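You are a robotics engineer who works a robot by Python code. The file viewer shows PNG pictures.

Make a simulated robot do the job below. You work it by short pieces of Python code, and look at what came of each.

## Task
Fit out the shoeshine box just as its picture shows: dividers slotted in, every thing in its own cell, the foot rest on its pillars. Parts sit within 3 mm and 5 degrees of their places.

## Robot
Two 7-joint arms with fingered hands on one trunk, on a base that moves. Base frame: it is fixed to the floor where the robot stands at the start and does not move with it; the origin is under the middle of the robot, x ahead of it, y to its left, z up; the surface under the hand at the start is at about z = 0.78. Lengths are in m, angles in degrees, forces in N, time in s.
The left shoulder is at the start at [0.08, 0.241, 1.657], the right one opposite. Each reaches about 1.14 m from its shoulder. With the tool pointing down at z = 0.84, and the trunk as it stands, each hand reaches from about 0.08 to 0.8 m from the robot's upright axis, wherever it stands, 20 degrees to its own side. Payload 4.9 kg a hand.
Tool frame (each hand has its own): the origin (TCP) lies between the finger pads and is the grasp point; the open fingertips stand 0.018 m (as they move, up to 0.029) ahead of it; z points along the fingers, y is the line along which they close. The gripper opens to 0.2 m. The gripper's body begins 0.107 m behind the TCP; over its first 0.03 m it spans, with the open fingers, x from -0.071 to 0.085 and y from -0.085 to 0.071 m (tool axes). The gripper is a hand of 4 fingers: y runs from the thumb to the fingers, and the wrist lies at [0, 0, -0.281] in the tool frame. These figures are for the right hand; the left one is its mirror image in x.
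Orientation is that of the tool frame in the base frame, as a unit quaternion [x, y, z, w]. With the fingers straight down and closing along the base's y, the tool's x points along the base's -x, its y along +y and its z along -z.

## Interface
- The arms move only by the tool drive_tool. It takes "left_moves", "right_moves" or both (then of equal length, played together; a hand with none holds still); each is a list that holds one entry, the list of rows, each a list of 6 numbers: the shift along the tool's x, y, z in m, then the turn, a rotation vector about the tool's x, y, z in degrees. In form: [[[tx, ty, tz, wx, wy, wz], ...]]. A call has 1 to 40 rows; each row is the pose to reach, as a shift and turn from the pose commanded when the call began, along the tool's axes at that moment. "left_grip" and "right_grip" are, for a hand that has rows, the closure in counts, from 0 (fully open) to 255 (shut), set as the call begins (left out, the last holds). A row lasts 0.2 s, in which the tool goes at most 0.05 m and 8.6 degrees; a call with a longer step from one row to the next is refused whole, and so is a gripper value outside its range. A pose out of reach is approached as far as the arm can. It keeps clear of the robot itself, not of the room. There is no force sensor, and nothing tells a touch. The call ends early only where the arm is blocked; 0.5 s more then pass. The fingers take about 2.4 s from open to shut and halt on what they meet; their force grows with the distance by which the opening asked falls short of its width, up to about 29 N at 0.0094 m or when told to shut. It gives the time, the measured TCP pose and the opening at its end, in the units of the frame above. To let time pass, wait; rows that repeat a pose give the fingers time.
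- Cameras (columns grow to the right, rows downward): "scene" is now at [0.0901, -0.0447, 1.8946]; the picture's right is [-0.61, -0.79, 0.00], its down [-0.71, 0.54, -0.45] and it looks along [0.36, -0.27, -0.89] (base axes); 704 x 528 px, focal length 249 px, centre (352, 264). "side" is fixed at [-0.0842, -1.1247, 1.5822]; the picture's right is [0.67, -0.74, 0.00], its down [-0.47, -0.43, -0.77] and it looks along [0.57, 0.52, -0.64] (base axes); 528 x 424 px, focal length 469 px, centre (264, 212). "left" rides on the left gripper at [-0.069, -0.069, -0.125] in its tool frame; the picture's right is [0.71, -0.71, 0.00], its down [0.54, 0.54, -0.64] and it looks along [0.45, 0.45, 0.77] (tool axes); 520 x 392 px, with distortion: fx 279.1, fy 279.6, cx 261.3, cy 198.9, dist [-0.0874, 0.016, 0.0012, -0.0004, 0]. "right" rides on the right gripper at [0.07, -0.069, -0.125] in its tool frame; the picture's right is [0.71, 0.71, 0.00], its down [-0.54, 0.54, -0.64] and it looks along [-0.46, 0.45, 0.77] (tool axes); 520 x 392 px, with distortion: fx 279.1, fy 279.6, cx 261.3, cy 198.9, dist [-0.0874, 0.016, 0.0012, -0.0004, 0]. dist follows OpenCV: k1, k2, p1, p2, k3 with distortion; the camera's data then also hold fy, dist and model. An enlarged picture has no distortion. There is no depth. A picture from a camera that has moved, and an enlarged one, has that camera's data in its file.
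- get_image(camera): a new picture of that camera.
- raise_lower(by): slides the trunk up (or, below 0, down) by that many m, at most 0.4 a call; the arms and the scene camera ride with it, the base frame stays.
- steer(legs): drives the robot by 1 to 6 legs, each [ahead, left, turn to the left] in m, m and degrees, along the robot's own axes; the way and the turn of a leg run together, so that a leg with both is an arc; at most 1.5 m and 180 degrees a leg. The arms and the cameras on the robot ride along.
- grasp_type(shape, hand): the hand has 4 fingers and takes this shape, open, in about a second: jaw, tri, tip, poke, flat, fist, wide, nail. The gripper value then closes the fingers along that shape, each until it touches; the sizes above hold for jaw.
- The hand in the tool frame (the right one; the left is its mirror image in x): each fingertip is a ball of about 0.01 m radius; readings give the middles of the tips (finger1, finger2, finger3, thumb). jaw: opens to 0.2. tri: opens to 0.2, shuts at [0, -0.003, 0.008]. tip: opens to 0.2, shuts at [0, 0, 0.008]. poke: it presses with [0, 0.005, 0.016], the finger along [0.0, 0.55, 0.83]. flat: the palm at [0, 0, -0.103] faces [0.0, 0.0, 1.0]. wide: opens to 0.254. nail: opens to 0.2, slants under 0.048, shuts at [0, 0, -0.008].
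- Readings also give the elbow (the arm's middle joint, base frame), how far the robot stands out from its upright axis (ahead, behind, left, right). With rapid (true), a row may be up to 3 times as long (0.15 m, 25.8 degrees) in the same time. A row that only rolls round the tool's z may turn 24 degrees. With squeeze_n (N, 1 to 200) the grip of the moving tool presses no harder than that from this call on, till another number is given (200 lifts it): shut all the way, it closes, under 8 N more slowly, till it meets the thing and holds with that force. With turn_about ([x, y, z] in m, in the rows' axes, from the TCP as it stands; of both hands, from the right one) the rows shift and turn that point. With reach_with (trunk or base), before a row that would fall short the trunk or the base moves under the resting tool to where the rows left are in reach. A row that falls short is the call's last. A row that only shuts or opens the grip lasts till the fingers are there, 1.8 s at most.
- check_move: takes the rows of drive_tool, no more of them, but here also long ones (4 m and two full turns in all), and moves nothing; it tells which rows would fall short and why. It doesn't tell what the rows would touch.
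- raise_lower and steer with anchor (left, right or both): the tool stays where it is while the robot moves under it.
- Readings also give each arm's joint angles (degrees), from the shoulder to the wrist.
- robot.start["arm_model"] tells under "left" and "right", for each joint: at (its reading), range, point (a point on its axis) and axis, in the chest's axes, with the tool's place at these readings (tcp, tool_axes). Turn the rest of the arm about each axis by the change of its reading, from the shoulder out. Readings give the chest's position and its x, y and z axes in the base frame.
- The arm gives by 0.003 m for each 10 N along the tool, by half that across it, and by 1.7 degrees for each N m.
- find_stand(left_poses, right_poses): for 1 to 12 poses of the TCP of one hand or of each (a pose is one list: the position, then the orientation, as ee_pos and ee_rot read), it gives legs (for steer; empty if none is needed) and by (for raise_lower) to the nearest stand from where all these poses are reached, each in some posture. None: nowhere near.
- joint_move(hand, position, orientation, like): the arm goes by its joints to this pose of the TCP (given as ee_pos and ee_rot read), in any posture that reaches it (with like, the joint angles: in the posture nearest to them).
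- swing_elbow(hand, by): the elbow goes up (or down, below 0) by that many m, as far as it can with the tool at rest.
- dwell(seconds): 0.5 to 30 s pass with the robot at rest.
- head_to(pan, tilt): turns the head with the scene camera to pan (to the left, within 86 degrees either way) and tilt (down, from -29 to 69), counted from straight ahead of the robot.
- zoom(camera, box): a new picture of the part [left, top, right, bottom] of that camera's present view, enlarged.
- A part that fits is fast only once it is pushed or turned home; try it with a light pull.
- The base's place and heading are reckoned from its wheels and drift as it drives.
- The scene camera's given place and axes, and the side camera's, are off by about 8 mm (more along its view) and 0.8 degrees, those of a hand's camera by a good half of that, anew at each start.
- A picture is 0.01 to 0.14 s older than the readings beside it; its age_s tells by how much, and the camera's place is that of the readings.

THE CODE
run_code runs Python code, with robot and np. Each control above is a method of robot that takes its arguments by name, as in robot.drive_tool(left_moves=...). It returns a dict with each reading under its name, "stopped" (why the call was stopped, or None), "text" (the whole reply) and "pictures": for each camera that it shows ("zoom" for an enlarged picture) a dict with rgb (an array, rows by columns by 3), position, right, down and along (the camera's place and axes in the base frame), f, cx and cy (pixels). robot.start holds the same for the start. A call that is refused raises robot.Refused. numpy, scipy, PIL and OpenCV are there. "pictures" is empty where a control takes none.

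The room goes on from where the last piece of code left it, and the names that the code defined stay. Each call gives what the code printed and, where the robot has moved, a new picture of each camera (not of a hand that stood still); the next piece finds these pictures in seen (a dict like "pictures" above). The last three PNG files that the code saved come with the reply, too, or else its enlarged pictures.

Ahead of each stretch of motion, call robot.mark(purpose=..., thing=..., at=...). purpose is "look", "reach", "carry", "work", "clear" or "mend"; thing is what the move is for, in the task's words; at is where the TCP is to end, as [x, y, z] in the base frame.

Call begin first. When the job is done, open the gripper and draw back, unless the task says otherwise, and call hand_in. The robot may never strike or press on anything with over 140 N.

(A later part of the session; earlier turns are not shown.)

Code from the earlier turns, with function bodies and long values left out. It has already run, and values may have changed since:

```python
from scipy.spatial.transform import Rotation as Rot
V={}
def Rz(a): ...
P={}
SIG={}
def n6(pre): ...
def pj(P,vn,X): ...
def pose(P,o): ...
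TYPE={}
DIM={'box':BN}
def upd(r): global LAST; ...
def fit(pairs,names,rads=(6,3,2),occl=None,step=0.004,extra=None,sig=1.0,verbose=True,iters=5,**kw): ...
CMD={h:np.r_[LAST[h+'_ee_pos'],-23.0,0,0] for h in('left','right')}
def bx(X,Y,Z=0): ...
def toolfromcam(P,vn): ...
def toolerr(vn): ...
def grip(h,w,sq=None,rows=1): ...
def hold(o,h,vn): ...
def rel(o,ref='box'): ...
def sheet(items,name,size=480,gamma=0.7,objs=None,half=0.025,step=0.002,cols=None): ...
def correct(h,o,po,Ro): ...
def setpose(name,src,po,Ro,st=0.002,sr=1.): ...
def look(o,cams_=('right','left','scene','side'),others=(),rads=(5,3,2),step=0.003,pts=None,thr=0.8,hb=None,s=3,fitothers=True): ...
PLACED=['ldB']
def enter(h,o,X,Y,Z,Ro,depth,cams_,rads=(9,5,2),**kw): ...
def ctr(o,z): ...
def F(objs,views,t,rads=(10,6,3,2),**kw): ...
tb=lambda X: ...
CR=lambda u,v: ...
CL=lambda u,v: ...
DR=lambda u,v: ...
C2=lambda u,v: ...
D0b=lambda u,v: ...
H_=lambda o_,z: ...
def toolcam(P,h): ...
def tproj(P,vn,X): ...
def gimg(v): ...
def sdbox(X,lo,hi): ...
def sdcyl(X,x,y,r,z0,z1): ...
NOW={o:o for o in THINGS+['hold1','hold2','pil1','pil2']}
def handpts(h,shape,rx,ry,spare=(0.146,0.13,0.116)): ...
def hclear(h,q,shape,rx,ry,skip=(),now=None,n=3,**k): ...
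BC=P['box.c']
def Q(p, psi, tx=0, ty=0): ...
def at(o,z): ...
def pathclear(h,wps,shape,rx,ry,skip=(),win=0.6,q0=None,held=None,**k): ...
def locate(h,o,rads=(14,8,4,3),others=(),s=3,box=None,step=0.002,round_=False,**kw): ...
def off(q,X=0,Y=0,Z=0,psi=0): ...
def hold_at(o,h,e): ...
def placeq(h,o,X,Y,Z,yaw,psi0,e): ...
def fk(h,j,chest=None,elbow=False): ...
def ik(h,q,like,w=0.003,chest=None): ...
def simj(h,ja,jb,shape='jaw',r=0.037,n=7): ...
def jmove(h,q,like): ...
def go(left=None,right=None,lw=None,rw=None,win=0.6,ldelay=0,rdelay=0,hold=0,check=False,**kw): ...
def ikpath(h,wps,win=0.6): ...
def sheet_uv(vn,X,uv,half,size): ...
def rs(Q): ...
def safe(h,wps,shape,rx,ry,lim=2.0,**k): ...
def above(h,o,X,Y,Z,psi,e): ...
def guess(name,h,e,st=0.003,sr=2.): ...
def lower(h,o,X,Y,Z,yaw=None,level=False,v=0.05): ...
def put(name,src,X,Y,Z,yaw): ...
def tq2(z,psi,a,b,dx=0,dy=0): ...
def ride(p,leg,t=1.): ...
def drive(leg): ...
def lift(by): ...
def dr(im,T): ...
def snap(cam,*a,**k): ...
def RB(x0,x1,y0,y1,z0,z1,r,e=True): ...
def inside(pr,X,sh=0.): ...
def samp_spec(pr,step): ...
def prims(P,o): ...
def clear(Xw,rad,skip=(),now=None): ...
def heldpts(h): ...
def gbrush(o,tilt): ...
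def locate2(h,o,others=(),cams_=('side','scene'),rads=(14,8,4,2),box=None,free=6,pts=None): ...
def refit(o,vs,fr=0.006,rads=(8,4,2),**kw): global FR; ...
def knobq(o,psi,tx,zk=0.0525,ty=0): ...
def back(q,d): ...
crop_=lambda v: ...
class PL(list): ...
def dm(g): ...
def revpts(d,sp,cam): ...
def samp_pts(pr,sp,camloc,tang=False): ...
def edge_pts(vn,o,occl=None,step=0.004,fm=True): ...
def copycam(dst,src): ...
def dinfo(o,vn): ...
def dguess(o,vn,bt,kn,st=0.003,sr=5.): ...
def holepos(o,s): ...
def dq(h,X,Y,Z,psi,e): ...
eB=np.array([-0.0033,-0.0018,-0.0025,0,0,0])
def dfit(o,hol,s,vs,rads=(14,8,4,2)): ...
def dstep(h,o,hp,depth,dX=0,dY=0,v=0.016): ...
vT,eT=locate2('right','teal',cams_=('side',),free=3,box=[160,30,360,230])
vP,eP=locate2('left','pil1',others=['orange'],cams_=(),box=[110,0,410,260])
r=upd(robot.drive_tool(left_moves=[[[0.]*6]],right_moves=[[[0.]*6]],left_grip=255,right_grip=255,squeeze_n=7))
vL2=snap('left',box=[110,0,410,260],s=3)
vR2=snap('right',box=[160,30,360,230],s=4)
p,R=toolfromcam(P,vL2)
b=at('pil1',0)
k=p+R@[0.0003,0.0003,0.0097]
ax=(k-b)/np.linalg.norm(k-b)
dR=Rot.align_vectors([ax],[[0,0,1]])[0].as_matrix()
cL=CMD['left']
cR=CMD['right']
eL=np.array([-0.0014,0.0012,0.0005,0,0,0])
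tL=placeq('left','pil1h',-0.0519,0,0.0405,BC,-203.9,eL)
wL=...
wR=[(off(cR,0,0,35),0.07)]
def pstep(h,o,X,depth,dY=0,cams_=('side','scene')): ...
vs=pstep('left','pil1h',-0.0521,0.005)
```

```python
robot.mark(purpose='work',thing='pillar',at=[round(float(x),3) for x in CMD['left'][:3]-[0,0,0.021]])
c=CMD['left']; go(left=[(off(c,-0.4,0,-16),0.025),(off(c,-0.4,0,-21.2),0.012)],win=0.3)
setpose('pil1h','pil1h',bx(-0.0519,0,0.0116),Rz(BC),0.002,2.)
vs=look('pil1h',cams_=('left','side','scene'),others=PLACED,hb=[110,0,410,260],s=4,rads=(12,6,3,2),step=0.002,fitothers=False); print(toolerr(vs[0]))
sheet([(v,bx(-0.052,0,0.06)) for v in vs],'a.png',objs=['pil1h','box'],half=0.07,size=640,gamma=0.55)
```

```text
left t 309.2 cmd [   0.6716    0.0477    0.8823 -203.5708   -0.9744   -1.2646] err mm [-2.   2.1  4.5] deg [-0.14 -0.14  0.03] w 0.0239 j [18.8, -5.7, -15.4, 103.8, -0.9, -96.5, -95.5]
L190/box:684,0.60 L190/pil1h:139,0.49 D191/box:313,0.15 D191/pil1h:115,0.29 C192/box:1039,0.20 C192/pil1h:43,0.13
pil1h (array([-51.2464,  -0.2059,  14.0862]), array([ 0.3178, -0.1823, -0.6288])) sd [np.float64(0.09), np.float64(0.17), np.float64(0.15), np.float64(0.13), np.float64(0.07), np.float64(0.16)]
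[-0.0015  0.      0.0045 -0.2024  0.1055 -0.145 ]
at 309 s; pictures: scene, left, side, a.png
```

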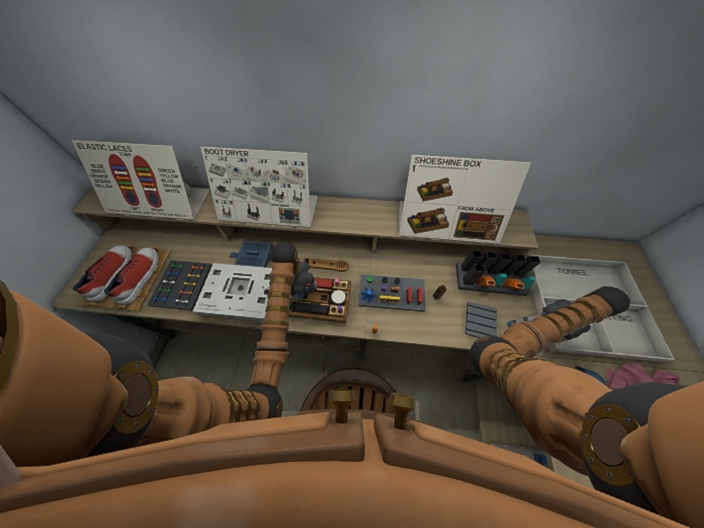

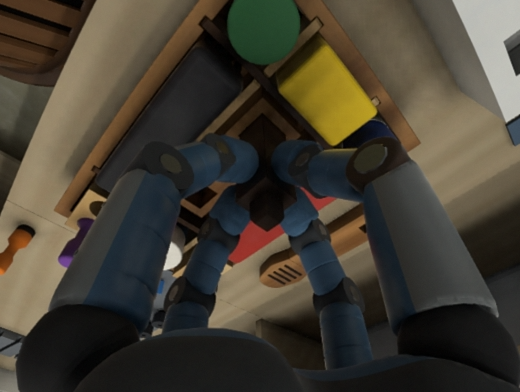

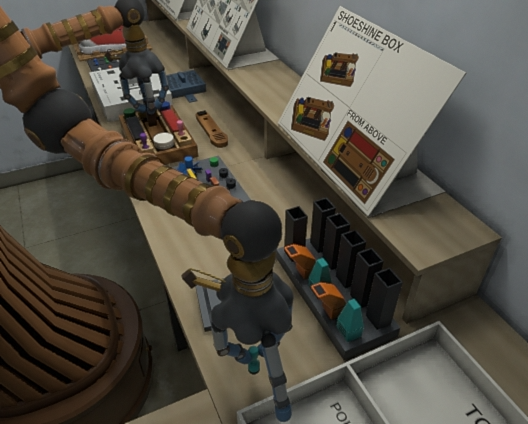

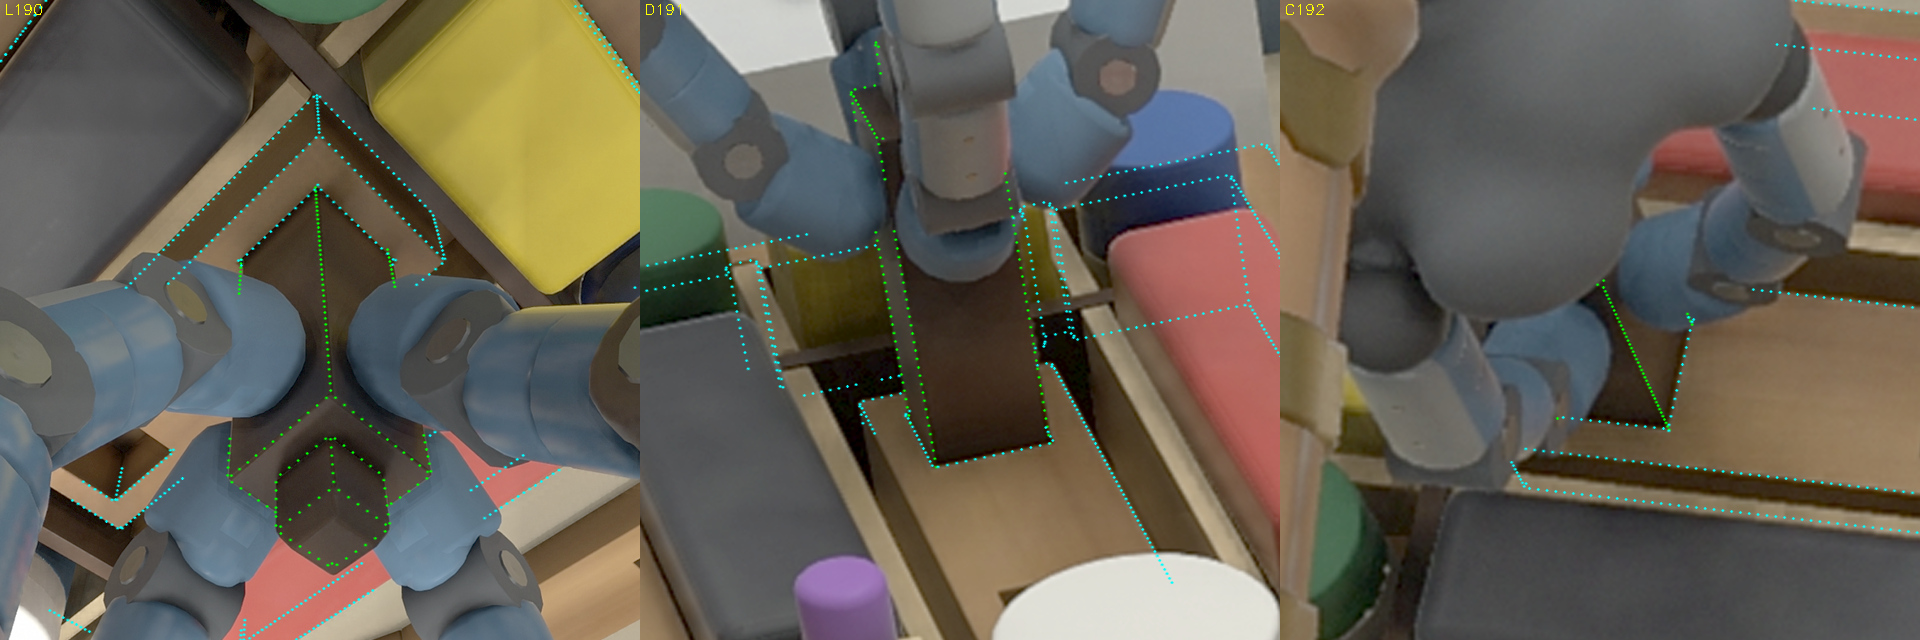

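```python
print(TYPE['pil1'],DIM[TYPE['pil1']],[round(P[k]*1000,2) for k in DIM[TYPE['pil1']]]); print([k for k in P if k.startswith('box.') or k.startswith('bx')], [k for k in DIM])
vb=snap('side',[at('pil2',-0.01),at('pil2',0.12)],6,m=15); vc=snap('scene',[at('pil2',-0.01),at('pil2',0.12)],6,m=15)
sheet([('L181',at('pil1',0.055)),('L175',at('pil1',0.055)),(vc,at('pil2',0.055))],'a.png',objs=['pil1','pil2'],half=0.055,size=640,gamma=0.5)
sheet([('R118',bx(-0.052,0,0.02)),('R118',bx(0.032,0,0.02)),('C137',bx(-0.052,0,0.02)),('L158',bx(0.032,0,0.02))],'b.png',objs=['box'],half=0.024,size=480,gamma=0.5)
```

```text
pillar ['pillar.w', 'pillar.h', 'pillar.tw', 'pillar.ht'] [np.float64(25.38), np.float64(97.61), np.float64(13.32), np.float64(110.59)]
['box.x', 'box.y', 'box.z', 'box.a', 'box.b', 'box.c', 'box.L', 'box.W', 'box.H', 'box.t', 'box.fl', 'box.bx', 'box.by', 'box.bl', 'box.bw', 'box.bh', 'box.px1', 'box.px2', 'box.ps', 'box.sx1', 'box.sx2', 'box.sy1', 'box.sy2', 'box.sw', 'box.sd', 'box.pz'] ['box', 'ldiv', 'sdiv', 'rackT', 'holder', 'pillar', 'wjar', 'jar', 'daub', 'brush', 'sponge', 'rest']
at 309 s; pictures: a.png, b.png
```

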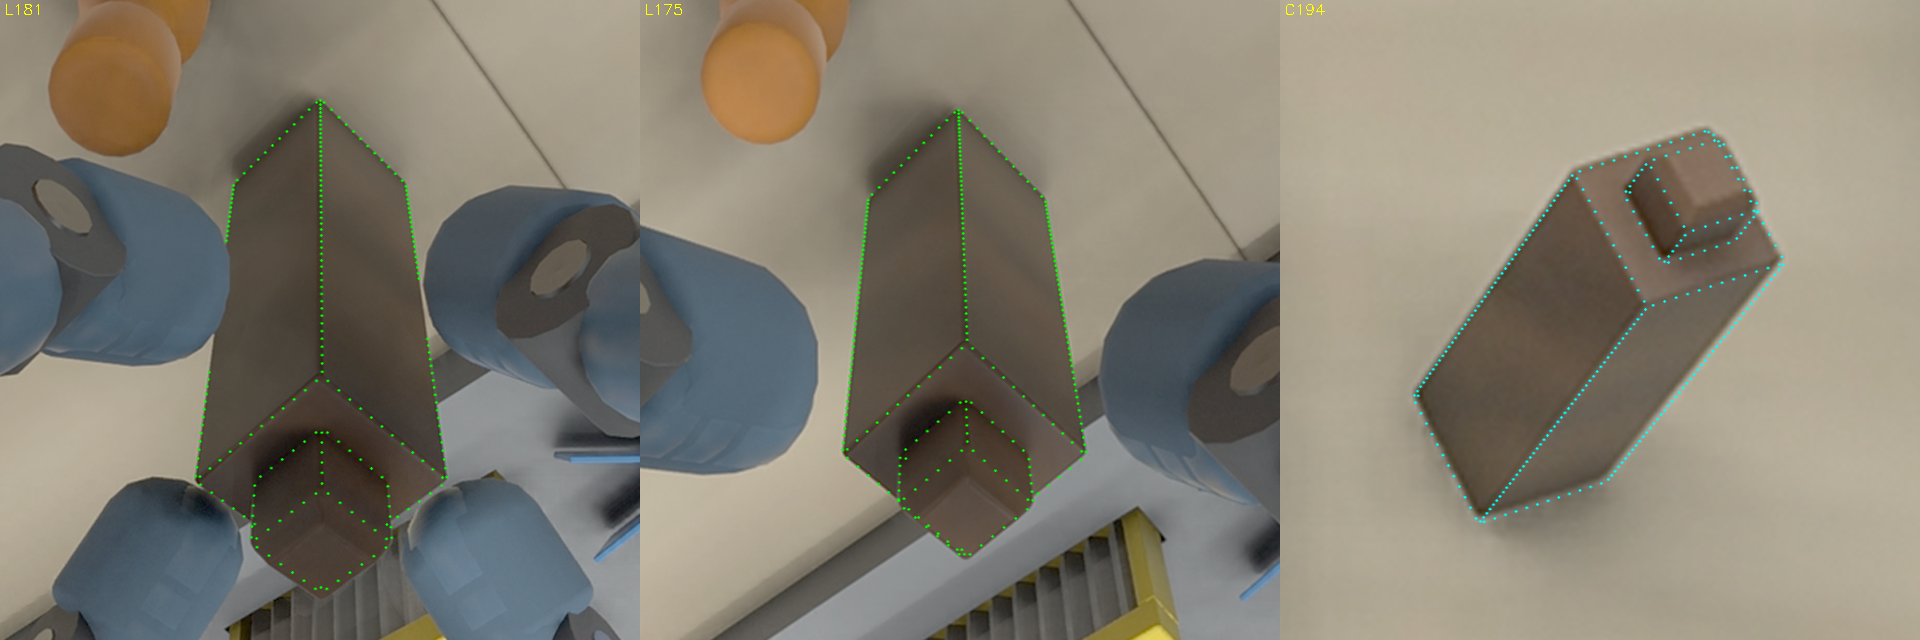

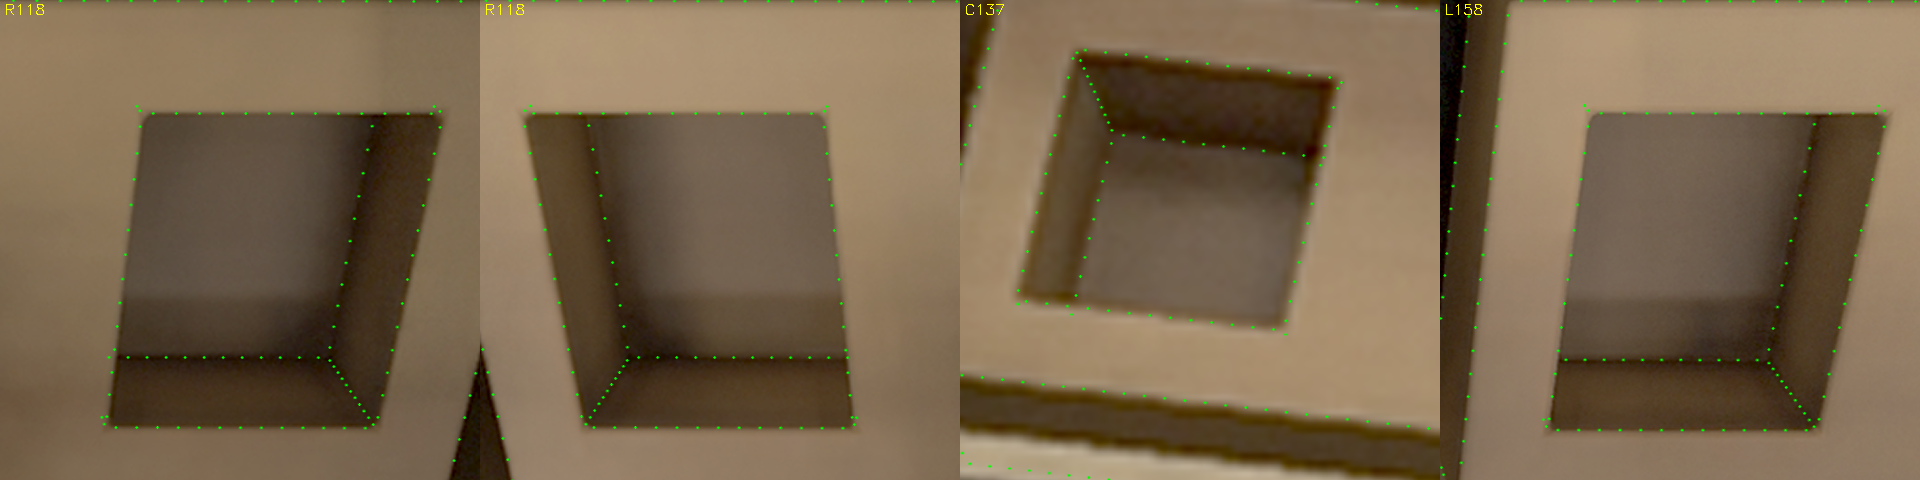

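```python
z_a=rel('pil1h')[0][2]; vsA=vs
c=CMD['left']; go(left=[(off(c,0,0,-4.5),0.01)],win=0.2,squeeze_n=26)
setpose('pil1h','pil1h',bx(-0.0519,0,0.0126),Rz(BC),0.002,2.)
vs=look('pil1h',cams_=('left','side','scene'),others=PLACED,hb=[110,0,410,260],s=4,rads=(12,6,3,2),step=0.002,fitothers=False); print(toolerr(vs[0]))
sheet([(vsA[1],bx(-0.052,0,0.09)),(vs[1],bx(-0.052,0,0.09)),(vs[0],bx(-0.052,0,0.09))],'a.png',objs=['pil1h','box'],half=0.04,size=640,gamma=0.55)
```

```text
left t 310.1 cmd [   0.6716    0.0477    0.8778 -203.5708   -0.9744   -1.2646] err mm [-1.7  1.7  8.5] deg [-0.03 -0.16  0.14] w 0.0248 j [18.7, -5.5, -15.4, 103.4, -0.9, -96.3, -95.4]
L195/box:675,0.68 L195/pil1h:138,0.48 D196/box:337,0.15 D196/pil1h:109,0.23 C197/box:1030,0.19 C197/pil1h:43,0.13
pil1h (array([-51.3135,  -0.225 ,  14.007 ]), array([ 0.2211, -0.3557, -0.363 ])) sd [np.float64(0.1), np.float64(0.17), np.float64(0.15), np.float64(0.13), np.float64(0.08), np.float64(0.16)]
[-0.0013 -0.0004  0.0081 -0.157   0.2183 -0.1673]
at 310 s; pictures: scene, side, a.png
```

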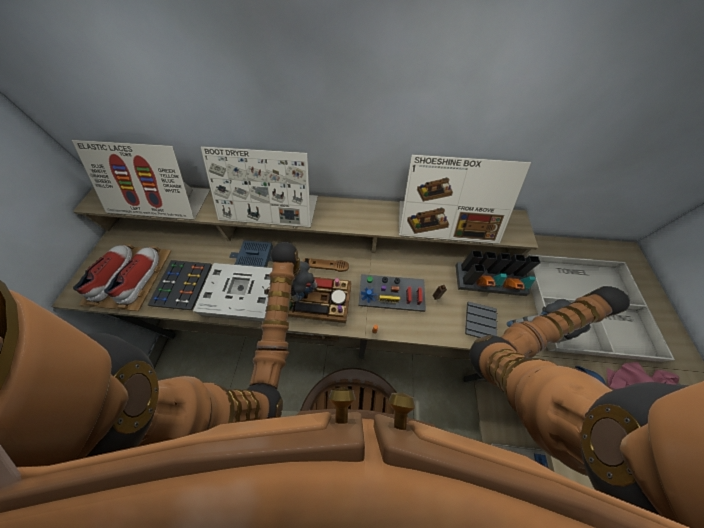

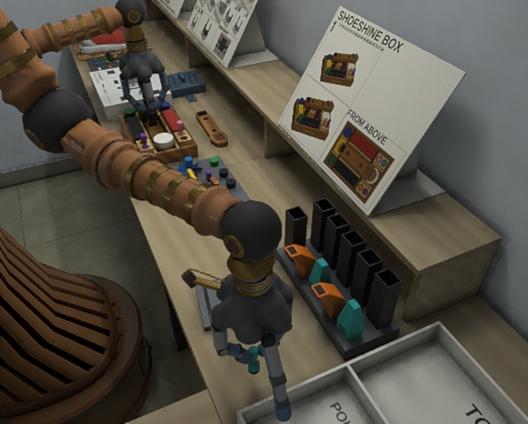

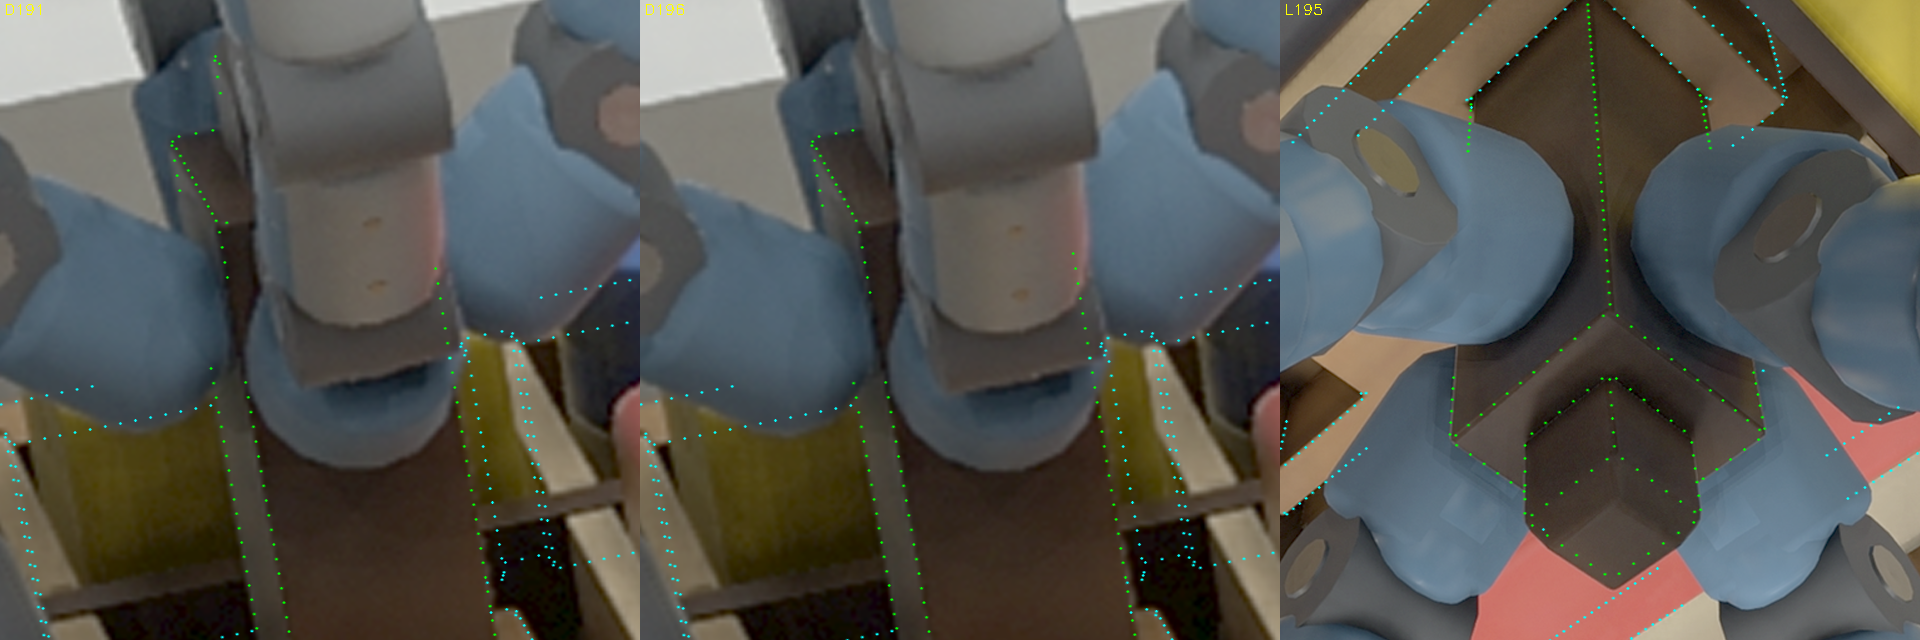

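```python
c=CMD['left']; go(left=[(off(c,0,0,11.0),0.02)],win=0.2,squeeze_n=12)
setpose('pil1h','pil1h',bx(-0.0515,0,0.015),Rz(BC),0.002,2.)
vs=look('pil1h',cams_=('left','side','scene'),others=PLACED,hb=[110,0,410,260],s=4,rads=(14,8,4,2),step=0.002,fitothers=False); print(toolerr(vs[0]))
sheet([(vsA[1],bx(-0.052,0,0.09)),(vs[1],bx(-0.052,0,0.09)),(vs[0],bx(-0.052,0,0.09))],'a.png',objs=['pil1h','box'],half=0.04,size=640,gamma=0.55)
```

```text
left t 311.3 cmd [   0.6716    0.0477    0.8888 -203.5708   -0.9744   -1.2646] err mm [-1.   2.3  0.3] deg [-0.   -0.05  0.14] w 0.0246 j [18.7, -5.6, -15.3, 104.1, -0.9, -97.0, -95.5]
L198/box:699,0.62 L198/pil1h:135,0.55 D199/box:313,0.15 D199/pil1h:128,0.48 C200/box:1035,0.18 C200/pil1h:50,0.14
pil1h (array([-51.9111,  -0.1007,  15.6877]), array([ 1.5097, -0.2027, -0.6786])) sd [np.float64(0.08), np.float64(0.15), np.float64(0.17), np.float64(0.12), np.float64(0.07), np.float64(0.15)]
[-0.0012  0.0005 -0.0002 -0.1782  0.0832  0.0011]
at 311 s; pictures: scene, side, a.png
```

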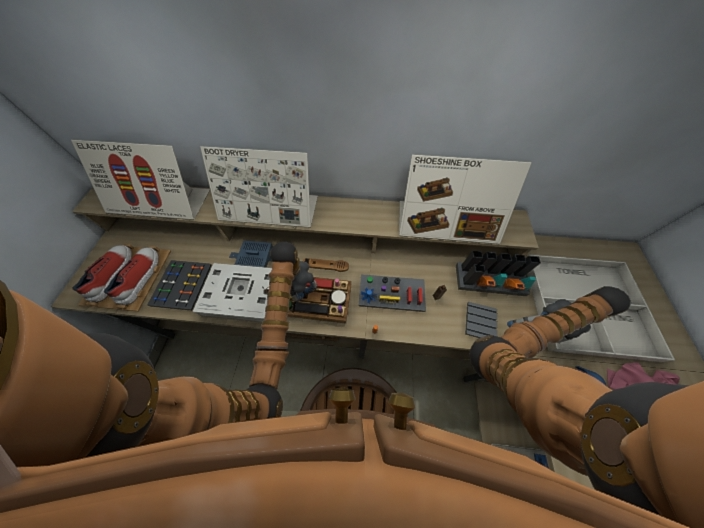

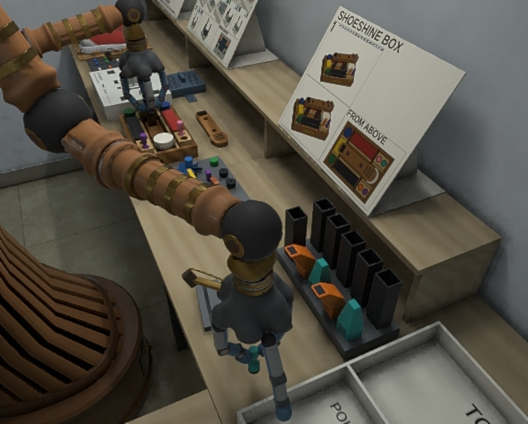

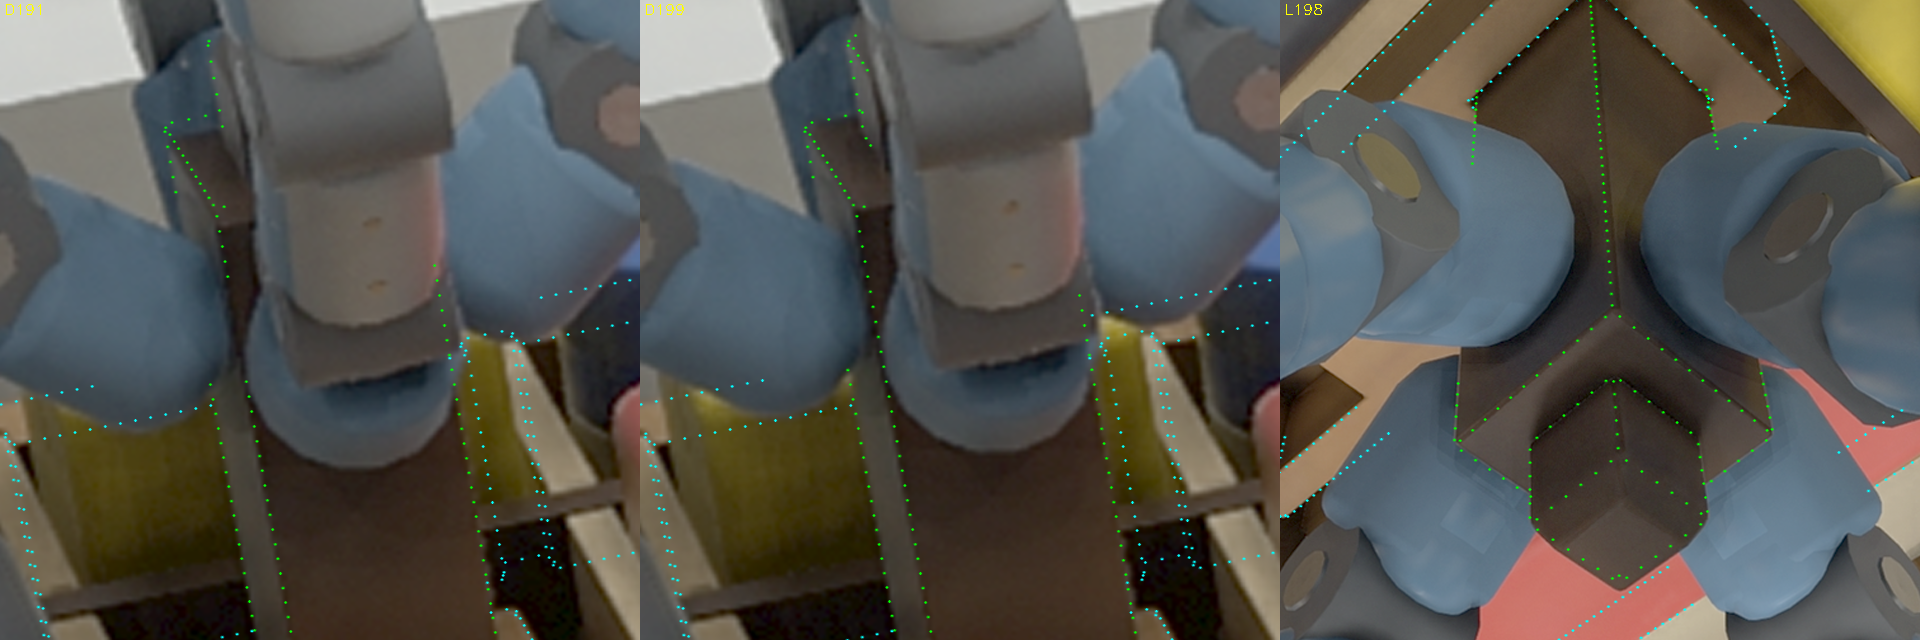

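```python
cand=[]
for v in V:
    if V[v]['cam']!='side': continue
    for o in('pil1','pil2'):
        try: u=pj(P,v,at(o,0.0))[0]
        except Exception: continue
        H_,W_=V[v]['rgb'].shape[:2]
        if 30<u[0]<W_-30 and 30<u[1]<H_-30 and V[v]['f']>2500 and V[v].get('st')==2: cand.append((v,o))
print(cand)
it=[('D185',bx(-0.051,0,0.038)),('C186',bx(-0.051,0,0.038)),('L184',bx(-0.051,0,0.038)),(vb,at('pil2',0.005))]+[(v,at(o,0.005)) for v,o in cand[:4]]
sheet(it,'a.png',half=0.026,size=480,gamma=0.45,cols=4)
```

```text
[('D115', 'pil2'), ('D155', 'pil1'), ('D157', 'pil1'), ('D165', 'pil1'), ('D176', 'pil1'), ('D193', 'pil2')]
at 311 s; pictures: a.png
```

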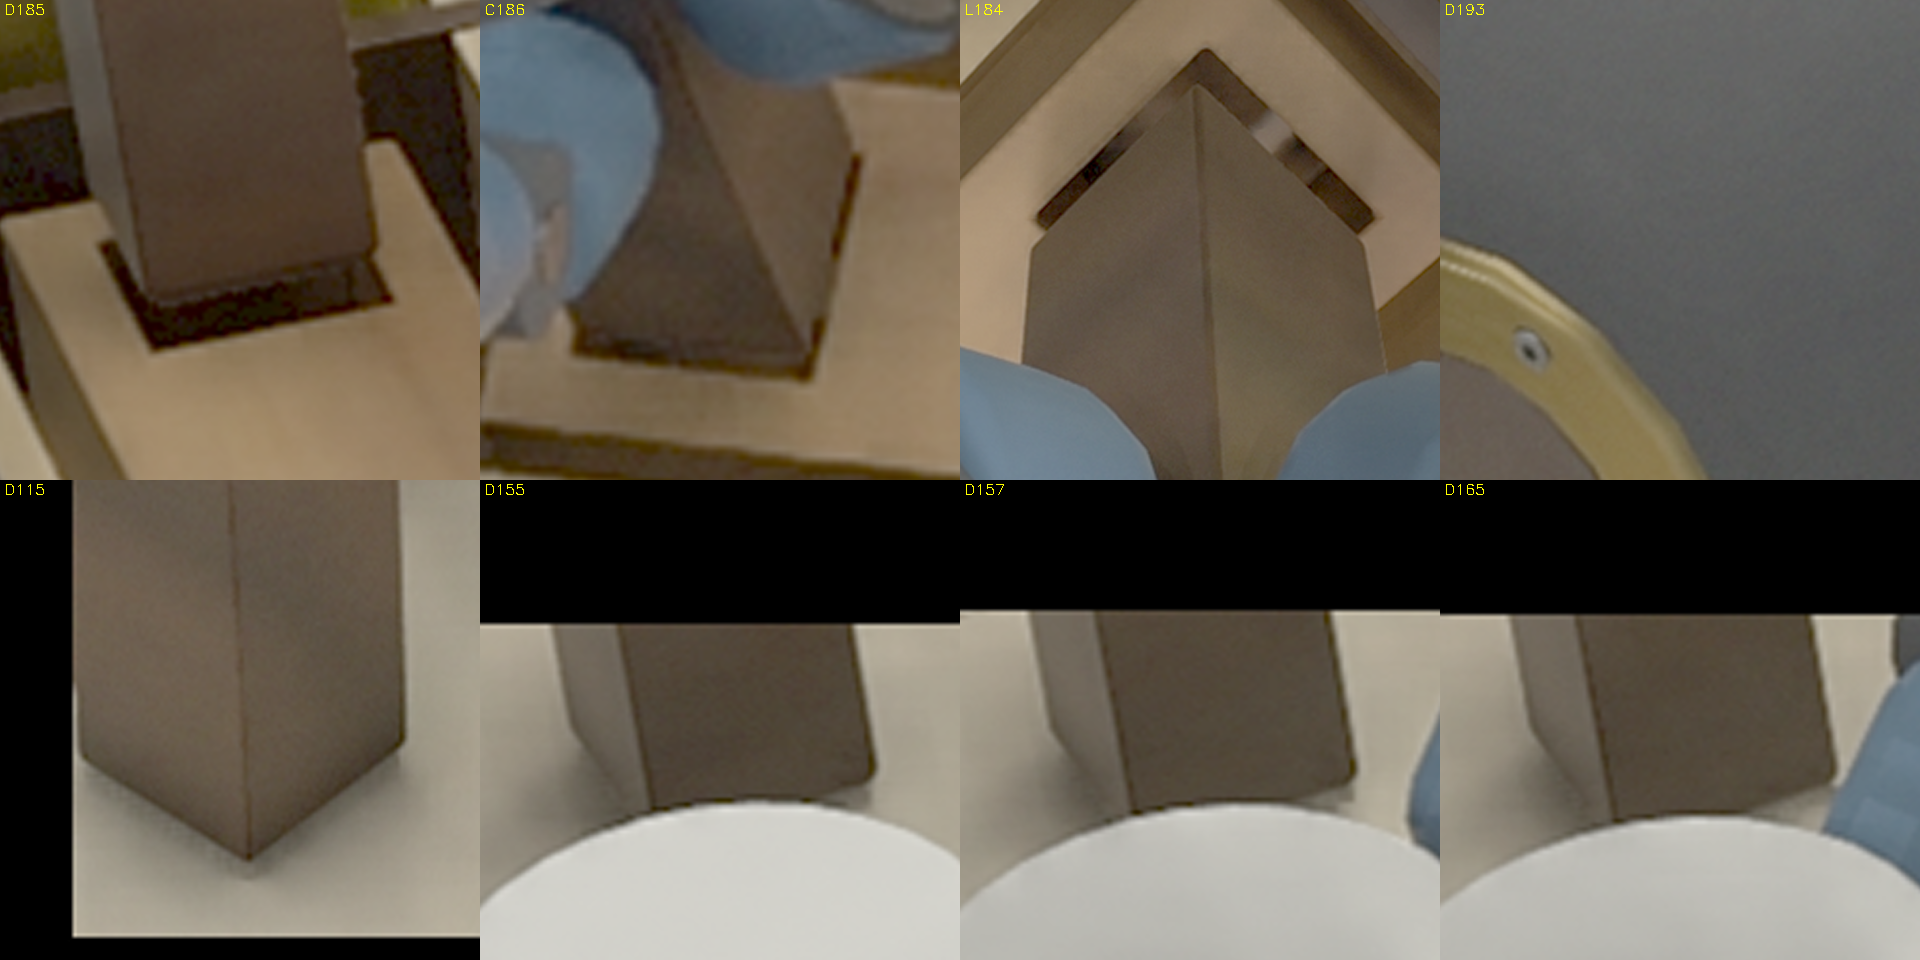

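```python
c=CMD['left']; go(left=[(off(c,0,0,-3.0,-0.8),0.012)],win=0.2)
robot.mark(purpose='clear',thing='pillar',at=[round(float(x),3) for x in bx(-0.25,0.06,0.16)])
grip('left',0.050); put('pilL','pil1',-0.0518,0,0.014,BC)
vs=look('pilL',cams_=('left','side','scene'),others=PLACED[:-1],hb=[110,0,410,260],s=4,rads=(14,8,4,2),step=0.002,fitothers=False)
sheet([(v,bx(-0.052,0,0.08)) for v in vs],'b.png',objs=['pilL','box'],half=0.06,size=500,gamma=0.55)
vR3=snap('right',box=[160,30,360,230],s=4); dguess('tealh',vR3,[0.3,-0.5,59.5],[0.2,0.2,8.]); fit([(vR3,'tealh')],n6('tealh'),rads=(10,6,3,2),step=0.002); dinfo('tealh',vR3); hold('tealh','right',vR3)
hp=holepos('holdB',1); cL=CMD['left']; cR=CMD['right']
tR=dq('right',hp[0],hp[1],0.0640,-113.9,eB)
wR=[(off(cR,-15,0,40),0.12),(Q(bx(0.560,-0.015,0.140),-113.9),0.24),(off(tR,90,-5,16),0.24),(off(tR,10,0,12),0.14),(tR,0.06)]
wL=[(off(cL,0,0,46),0.10),(Q(bx(-0.250,0.060,0.160),-165),0.18)]
safe('right',wR,'tip',0.13,0.015,held=heldpts('right'),spare=(0.116,)); safe('left',wL,'jaw',0.035,0.035,q0=cL+eL); ikpath('right',wR); ikpath('left',wL)
robot.mark(purpose='carry',thing='teal dauber',at=[round(float(x),3) for x in tR[:3]])
go(right=wR,left=wL)
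guess('tealh','right',eB,0.003,5.); SIG['tealh.c']=0.01
vs=look(None,cams_=('right','side'),others=PLACED,hb=[110,0,410,260],s=4)
hp=dfit('tealh','holdB',1,vs); dinfo('tealh',vs[0]); print(toolerr(vs[0]))
```

```text
left t 312.2 cmd [   0.6716    0.0477    0.8858 -204.3708   -0.9744   -1.2646] err mm [-0.9  1.3  0.7] deg [-0.13 -0.02  0.36] w 0.0246 j [18.6, -5.6, -15.3, 103.8, -0.8, -96.7, -95.9]
grip t 313.6 0.0486 [[-0.0356, 0.0005, 0.009], [0.0, 0.0346, 0.0076], [0.0342, -0.0011, 0.0081], [-0.0003, -0.0344, 0.0079]]
L201/box:645,0.62 L201/pilL:173,0.54 D202/box:304,0.13 D202/pilL:135,0.40 C203/box:1013,0.17 C203/pilL:64,0.15
pilL (array([-52.1146,   0.0077,  14.4064]), array([ 0.4713, -0.0703, -0.0285])) sd [np.float64(0.08), np.float64(0.15), np.float64(0.15), np.float64(0.12), np.float64(0.07), np.float64(0.13)]
R204/tealh:102,0.27
tealh bottom in tool [ 0.8 -1.4 58.9] axis [-0.3  1.4] knob [ 0.6 -0.1  7.4]
right rows 24 [(5.3, 'pinkP', 23), (8.9, 'holdB', 23), (22.5, 'whiteP', 23), (23.0, 'fan', 17)]
left rows 12 [(5.2, 'pilL', 3), (24.3, 'yellowP', 0), (28.6, 'blackP', 0), (30.4, 'redP', 0)]
ik right err 0.0 min [ -34.   -6.   -0.   81.  -13. -103.  -61.] max [ 18.  18.  46. 109.   3. -94.  37.]
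ik left err 0.0 min [  18.   -5.  -16.   93.   -1. -104.  -96.] max [ 27.  11.  -6. 107.   1. -98. -75.]
left t 319.4 cmd [   0.8059    0.2046    0.9421 -165.        0.        0.    ] err mm [-1.3  1.4 -0.3] deg [-0.11 -0.01  0.17] w 0.0485 j [26.7, 9.8, -4.6, 94.5, 1.0, -104.0, -75.2]
right t 319.4 cmd [   0.6622   -0.1246    0.9075 -113.9      -0.8048   -1.1718] err mm [-1.9  1.3 -2.5] deg [0.29 0.29 0.07] w 0.0142 j [-37.6, 15.1, 3.8, 82.1, -1.8, -96.3, 35.9]
R205/box:249,0.21 R205/holdB:152,0.30 R205/tealh:99,0.20 D206/box:1055,0.25 D206/holdB:115,0.17 D206/tealh:97,0.23
holdB (array([97.482 , 59.6488,  8.5624]), array([0.3341, 0.3165, 0.0912]))
tealh (array([111.1845,  59.8193,  63.6291]), array([113.9305,  -0.3881,   0.1536])) sd [np.float64(0.06), np.float64(0.06), np.float64(0.08), np.float64(0.1), np.float64(0.09)]
bottom - hole mouth [-0.42  0.32  5.93]
tealh bottom in tool [ 0.6 -1.  59. ] axis [-0.3  1.4] knob [0.4 0.3 7.5]
[-0.003  -0.0014 -0.0028  0.0375  0.2768  0.2506]
at 319 s; pictures: scene, right, left, side, b.png, a.png
```

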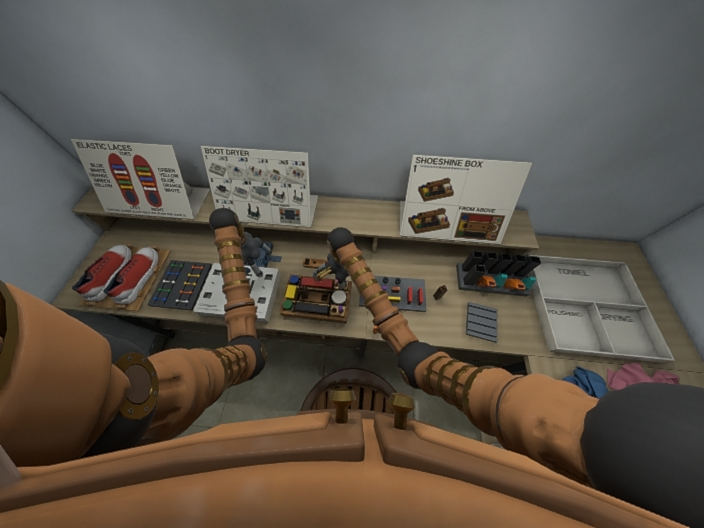

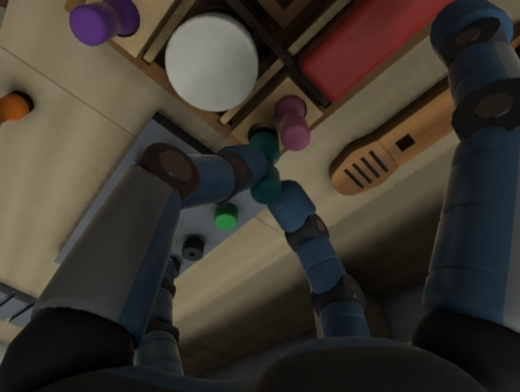

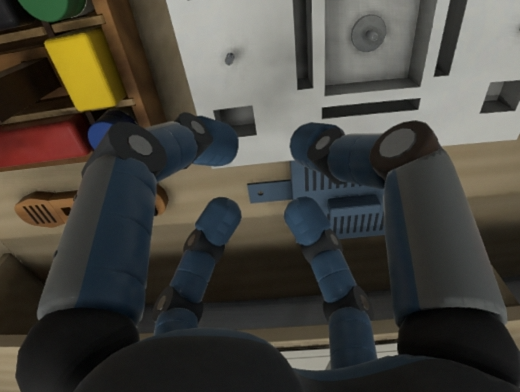

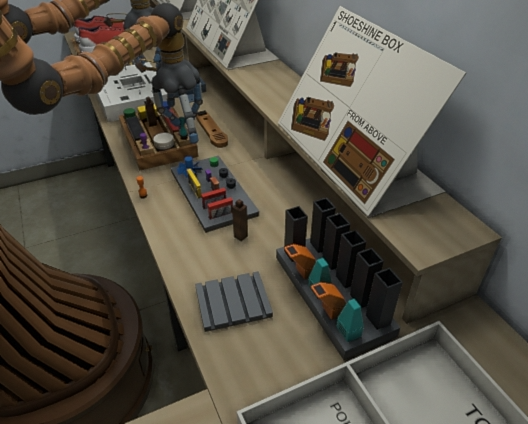

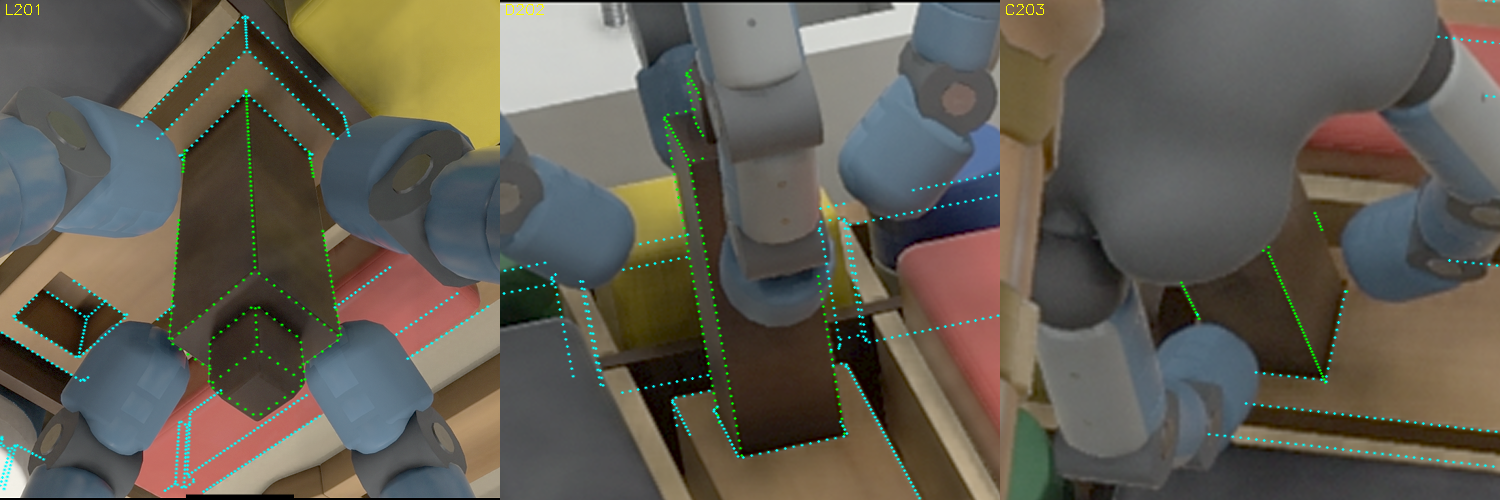

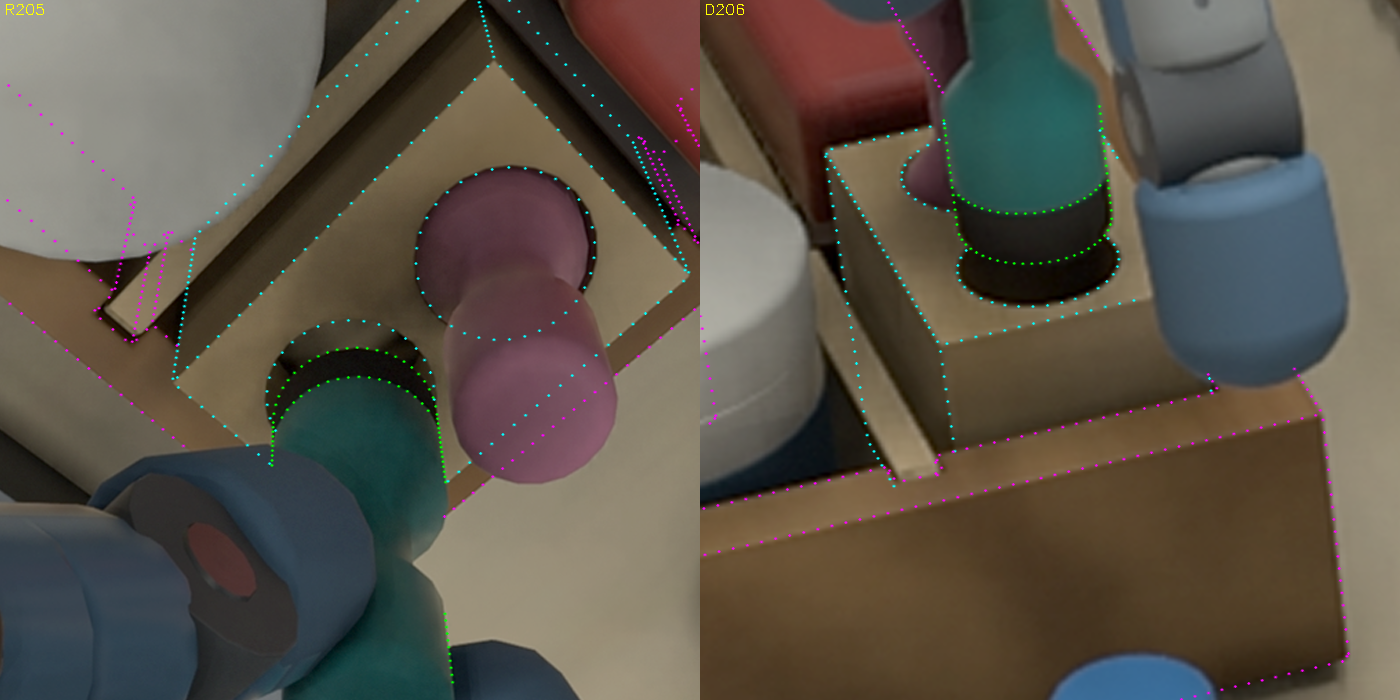

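```python
dstep('right','tealh',hp,0.005,dX=-0.45,dY=-0.2)
vs=look(None,cams_=('right','side'),others=PLACED,hb=[110,0,410,260],s=4)
hp=dfit('tealh','holdB',1,vs); dinfo('tealh',vs[0]); print(toolerr(vs[0]))
```

```text
corr [-0.78  0.55 -2.02  0.   -0.29 -0.3 ]
right t 320.9 cmd [   0.6614   -0.1241    0.8966 -113.8991   -1.0935   -1.4692] err mm [-1.2 -0.3 -3.8] deg [-0.06  0.31  0.07] w 0.0142 j [-37.8, 15.0, 3.5, 80.8, -2.4, -94.8, 36.3]
R207/box:235,0.25 R207/holdB:146,0.37 R207/tealh:81,0.27 D208/box:1015,0.25 D208/holdB:119,0.17 D208/tealh:77,0.28
holdB (array([97.4563, 59.6409,  8.5714]), array([0.3823, 0.3021, 0.0811]))
tealh (array([111.3612,  59.5581,  52.7399]), array([113.9305,   0.0063,  -0.2154])) sd [np.float64(0.06), np.float64(0.07), np.float64(0.09), np.float64(0.12), np.float64(0.09)]
bottom - hole mouth [-0.14  0.06 -5.06]
tealh bottom in tool [ 1.2 -1.1 59. ] axis [-0.5  1.5] knob [0.8 0.3 7.6]
[-0.0029 -0.0018 -0.0027  0.0318 -0.1512  0.3485]
at 321 s; pictures: scene, right, side, a.png
```

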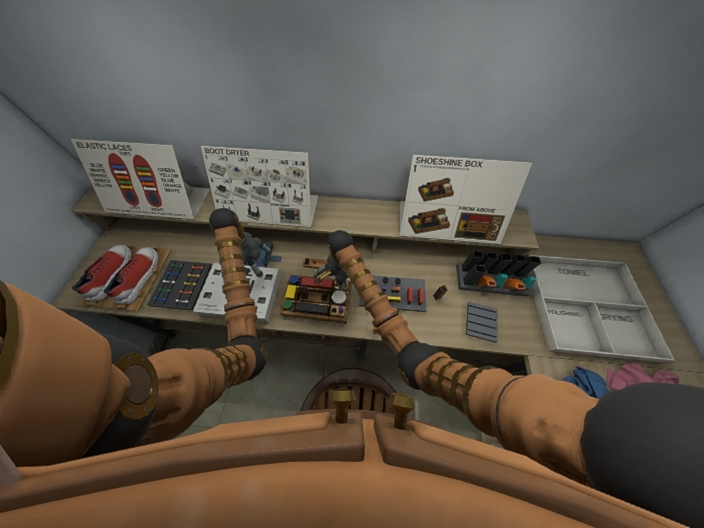

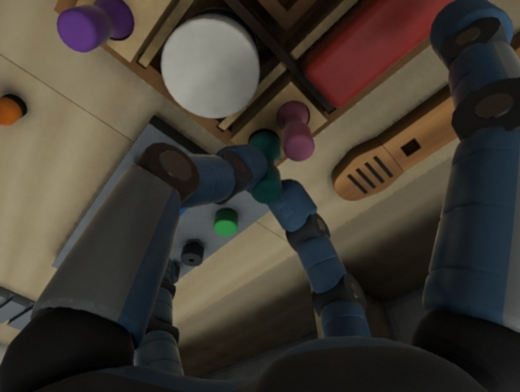

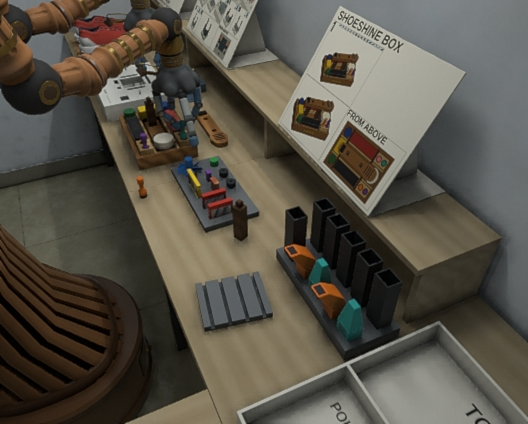

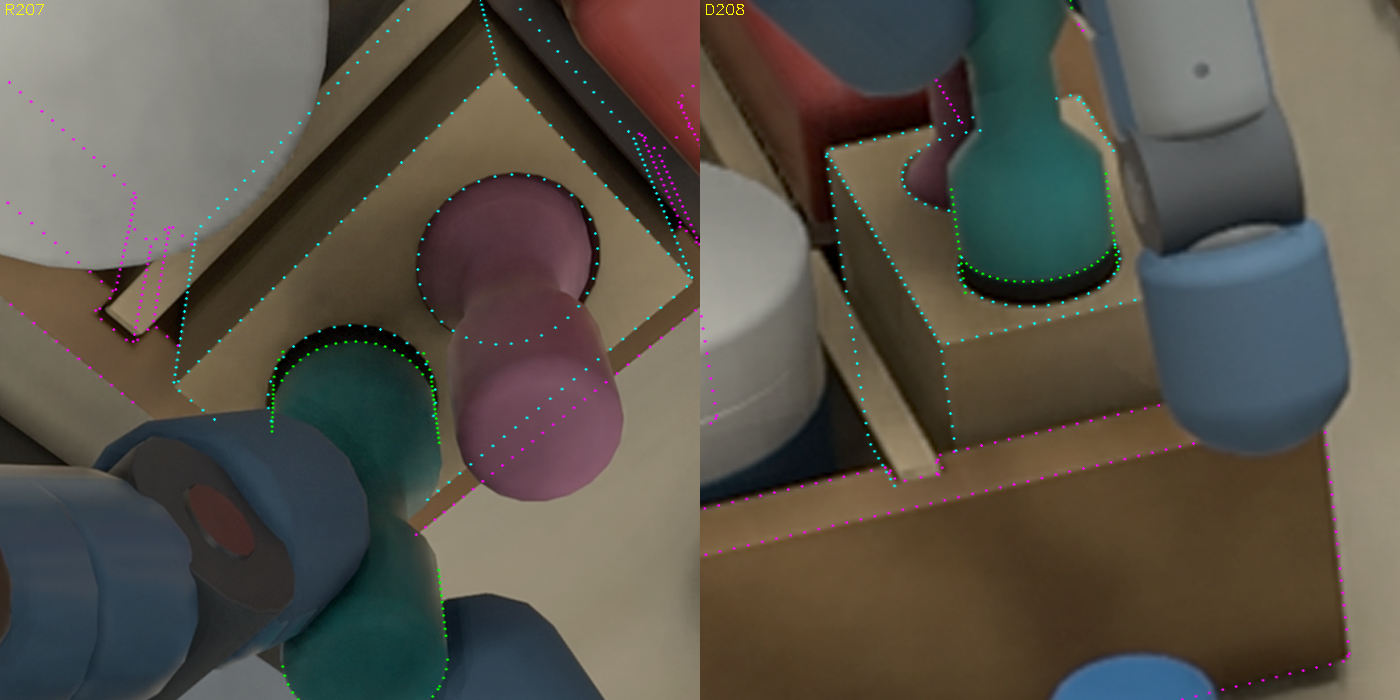

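```python
c=CMD['right']
go(right=[(off(c,0,-0.4,-9),0.025),(off(c,0,-1.4,-15.0),0.015)],win=0.3)
robot.mark(purpose='clear',thing='teal dauber',at=[round(float(x),3) for x in CMD['right'][:3]])
grip('right',0.042); put('tealP','teal',hp[0],hp[1]-0.001,hp[2]-0.020,BC)
vs=look(None,cams_=('right','side'),others=PLACED[:-1],hb=[110,0,410,260],s=4)
hp=dfit('tealP','holdB',1,vs)
cR=CMD['right']; eO=np.array([-0.002,-0.0015,-0.002,0,0,0])
hO=off(knobq('orange',-100,0,0.052),0,0,42)
wR=[(off(cR,0,0,38),0.09),(off(hO,-18,18,28),0.18),(hO-eO,0.09)]
safe('right',wR,'tip',0.146,0.031,q0=cR+eB); ikpath('right',wR)
```

```text
right t 322.4 cmd [   0.6601   -0.1235    0.8816 -113.8991   -1.0935   -1.4692] err mm [-2.  -0.2 -1.7] deg [-0.06  0.31  0.07] w 0.0142 j [-37.8, 14.9, 3.4, 79.0, -2.4, -92.9, 36.5]
grip t 324.1 0.0433 [[0.1433, -0.0004, -0.0102], [-0.0004, 0.0311, 0.0079], [-0.1448, -0.0009, -0.0137], [-0.0001, -0.0309, 0.008]]
R209/box:204,0.30 R209/holdB:119,0.52 R209/tealP:60,0.30 D210/box:1004,0.24 D210/holdB:111,0.21 D210/tealP:48,0.16
holdB (array([97.6688, 59.0068,  8.551 ]), array([-0.5837,  0.336 ,  0.1252]))
tealP (array([111.5271,  58.3697,  37.5924]), array([ 0.    , -0.0524,  0.3709])) sd [np.float64(0.19), np.float64(0.41), np.float64(0.1), np.float64(0.45), np.float64(0.22)]
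bottom - hole mouth [ -0.27  -0.23 -20.11]
right rows 13 [(11.3, 'tealP', 0), (17.3, 'purpleP', 7), (17.5, 'whiteP', 0), (21.4, 'pinkP', 0)]
ik right err 0.0 min [ -37.  -13.    4.   80.   -2. -101.   20.] max [-36.  15.   5. 110.   1. -94.  36.]
at 324 s; pictures: scene, right, side, a.png
```

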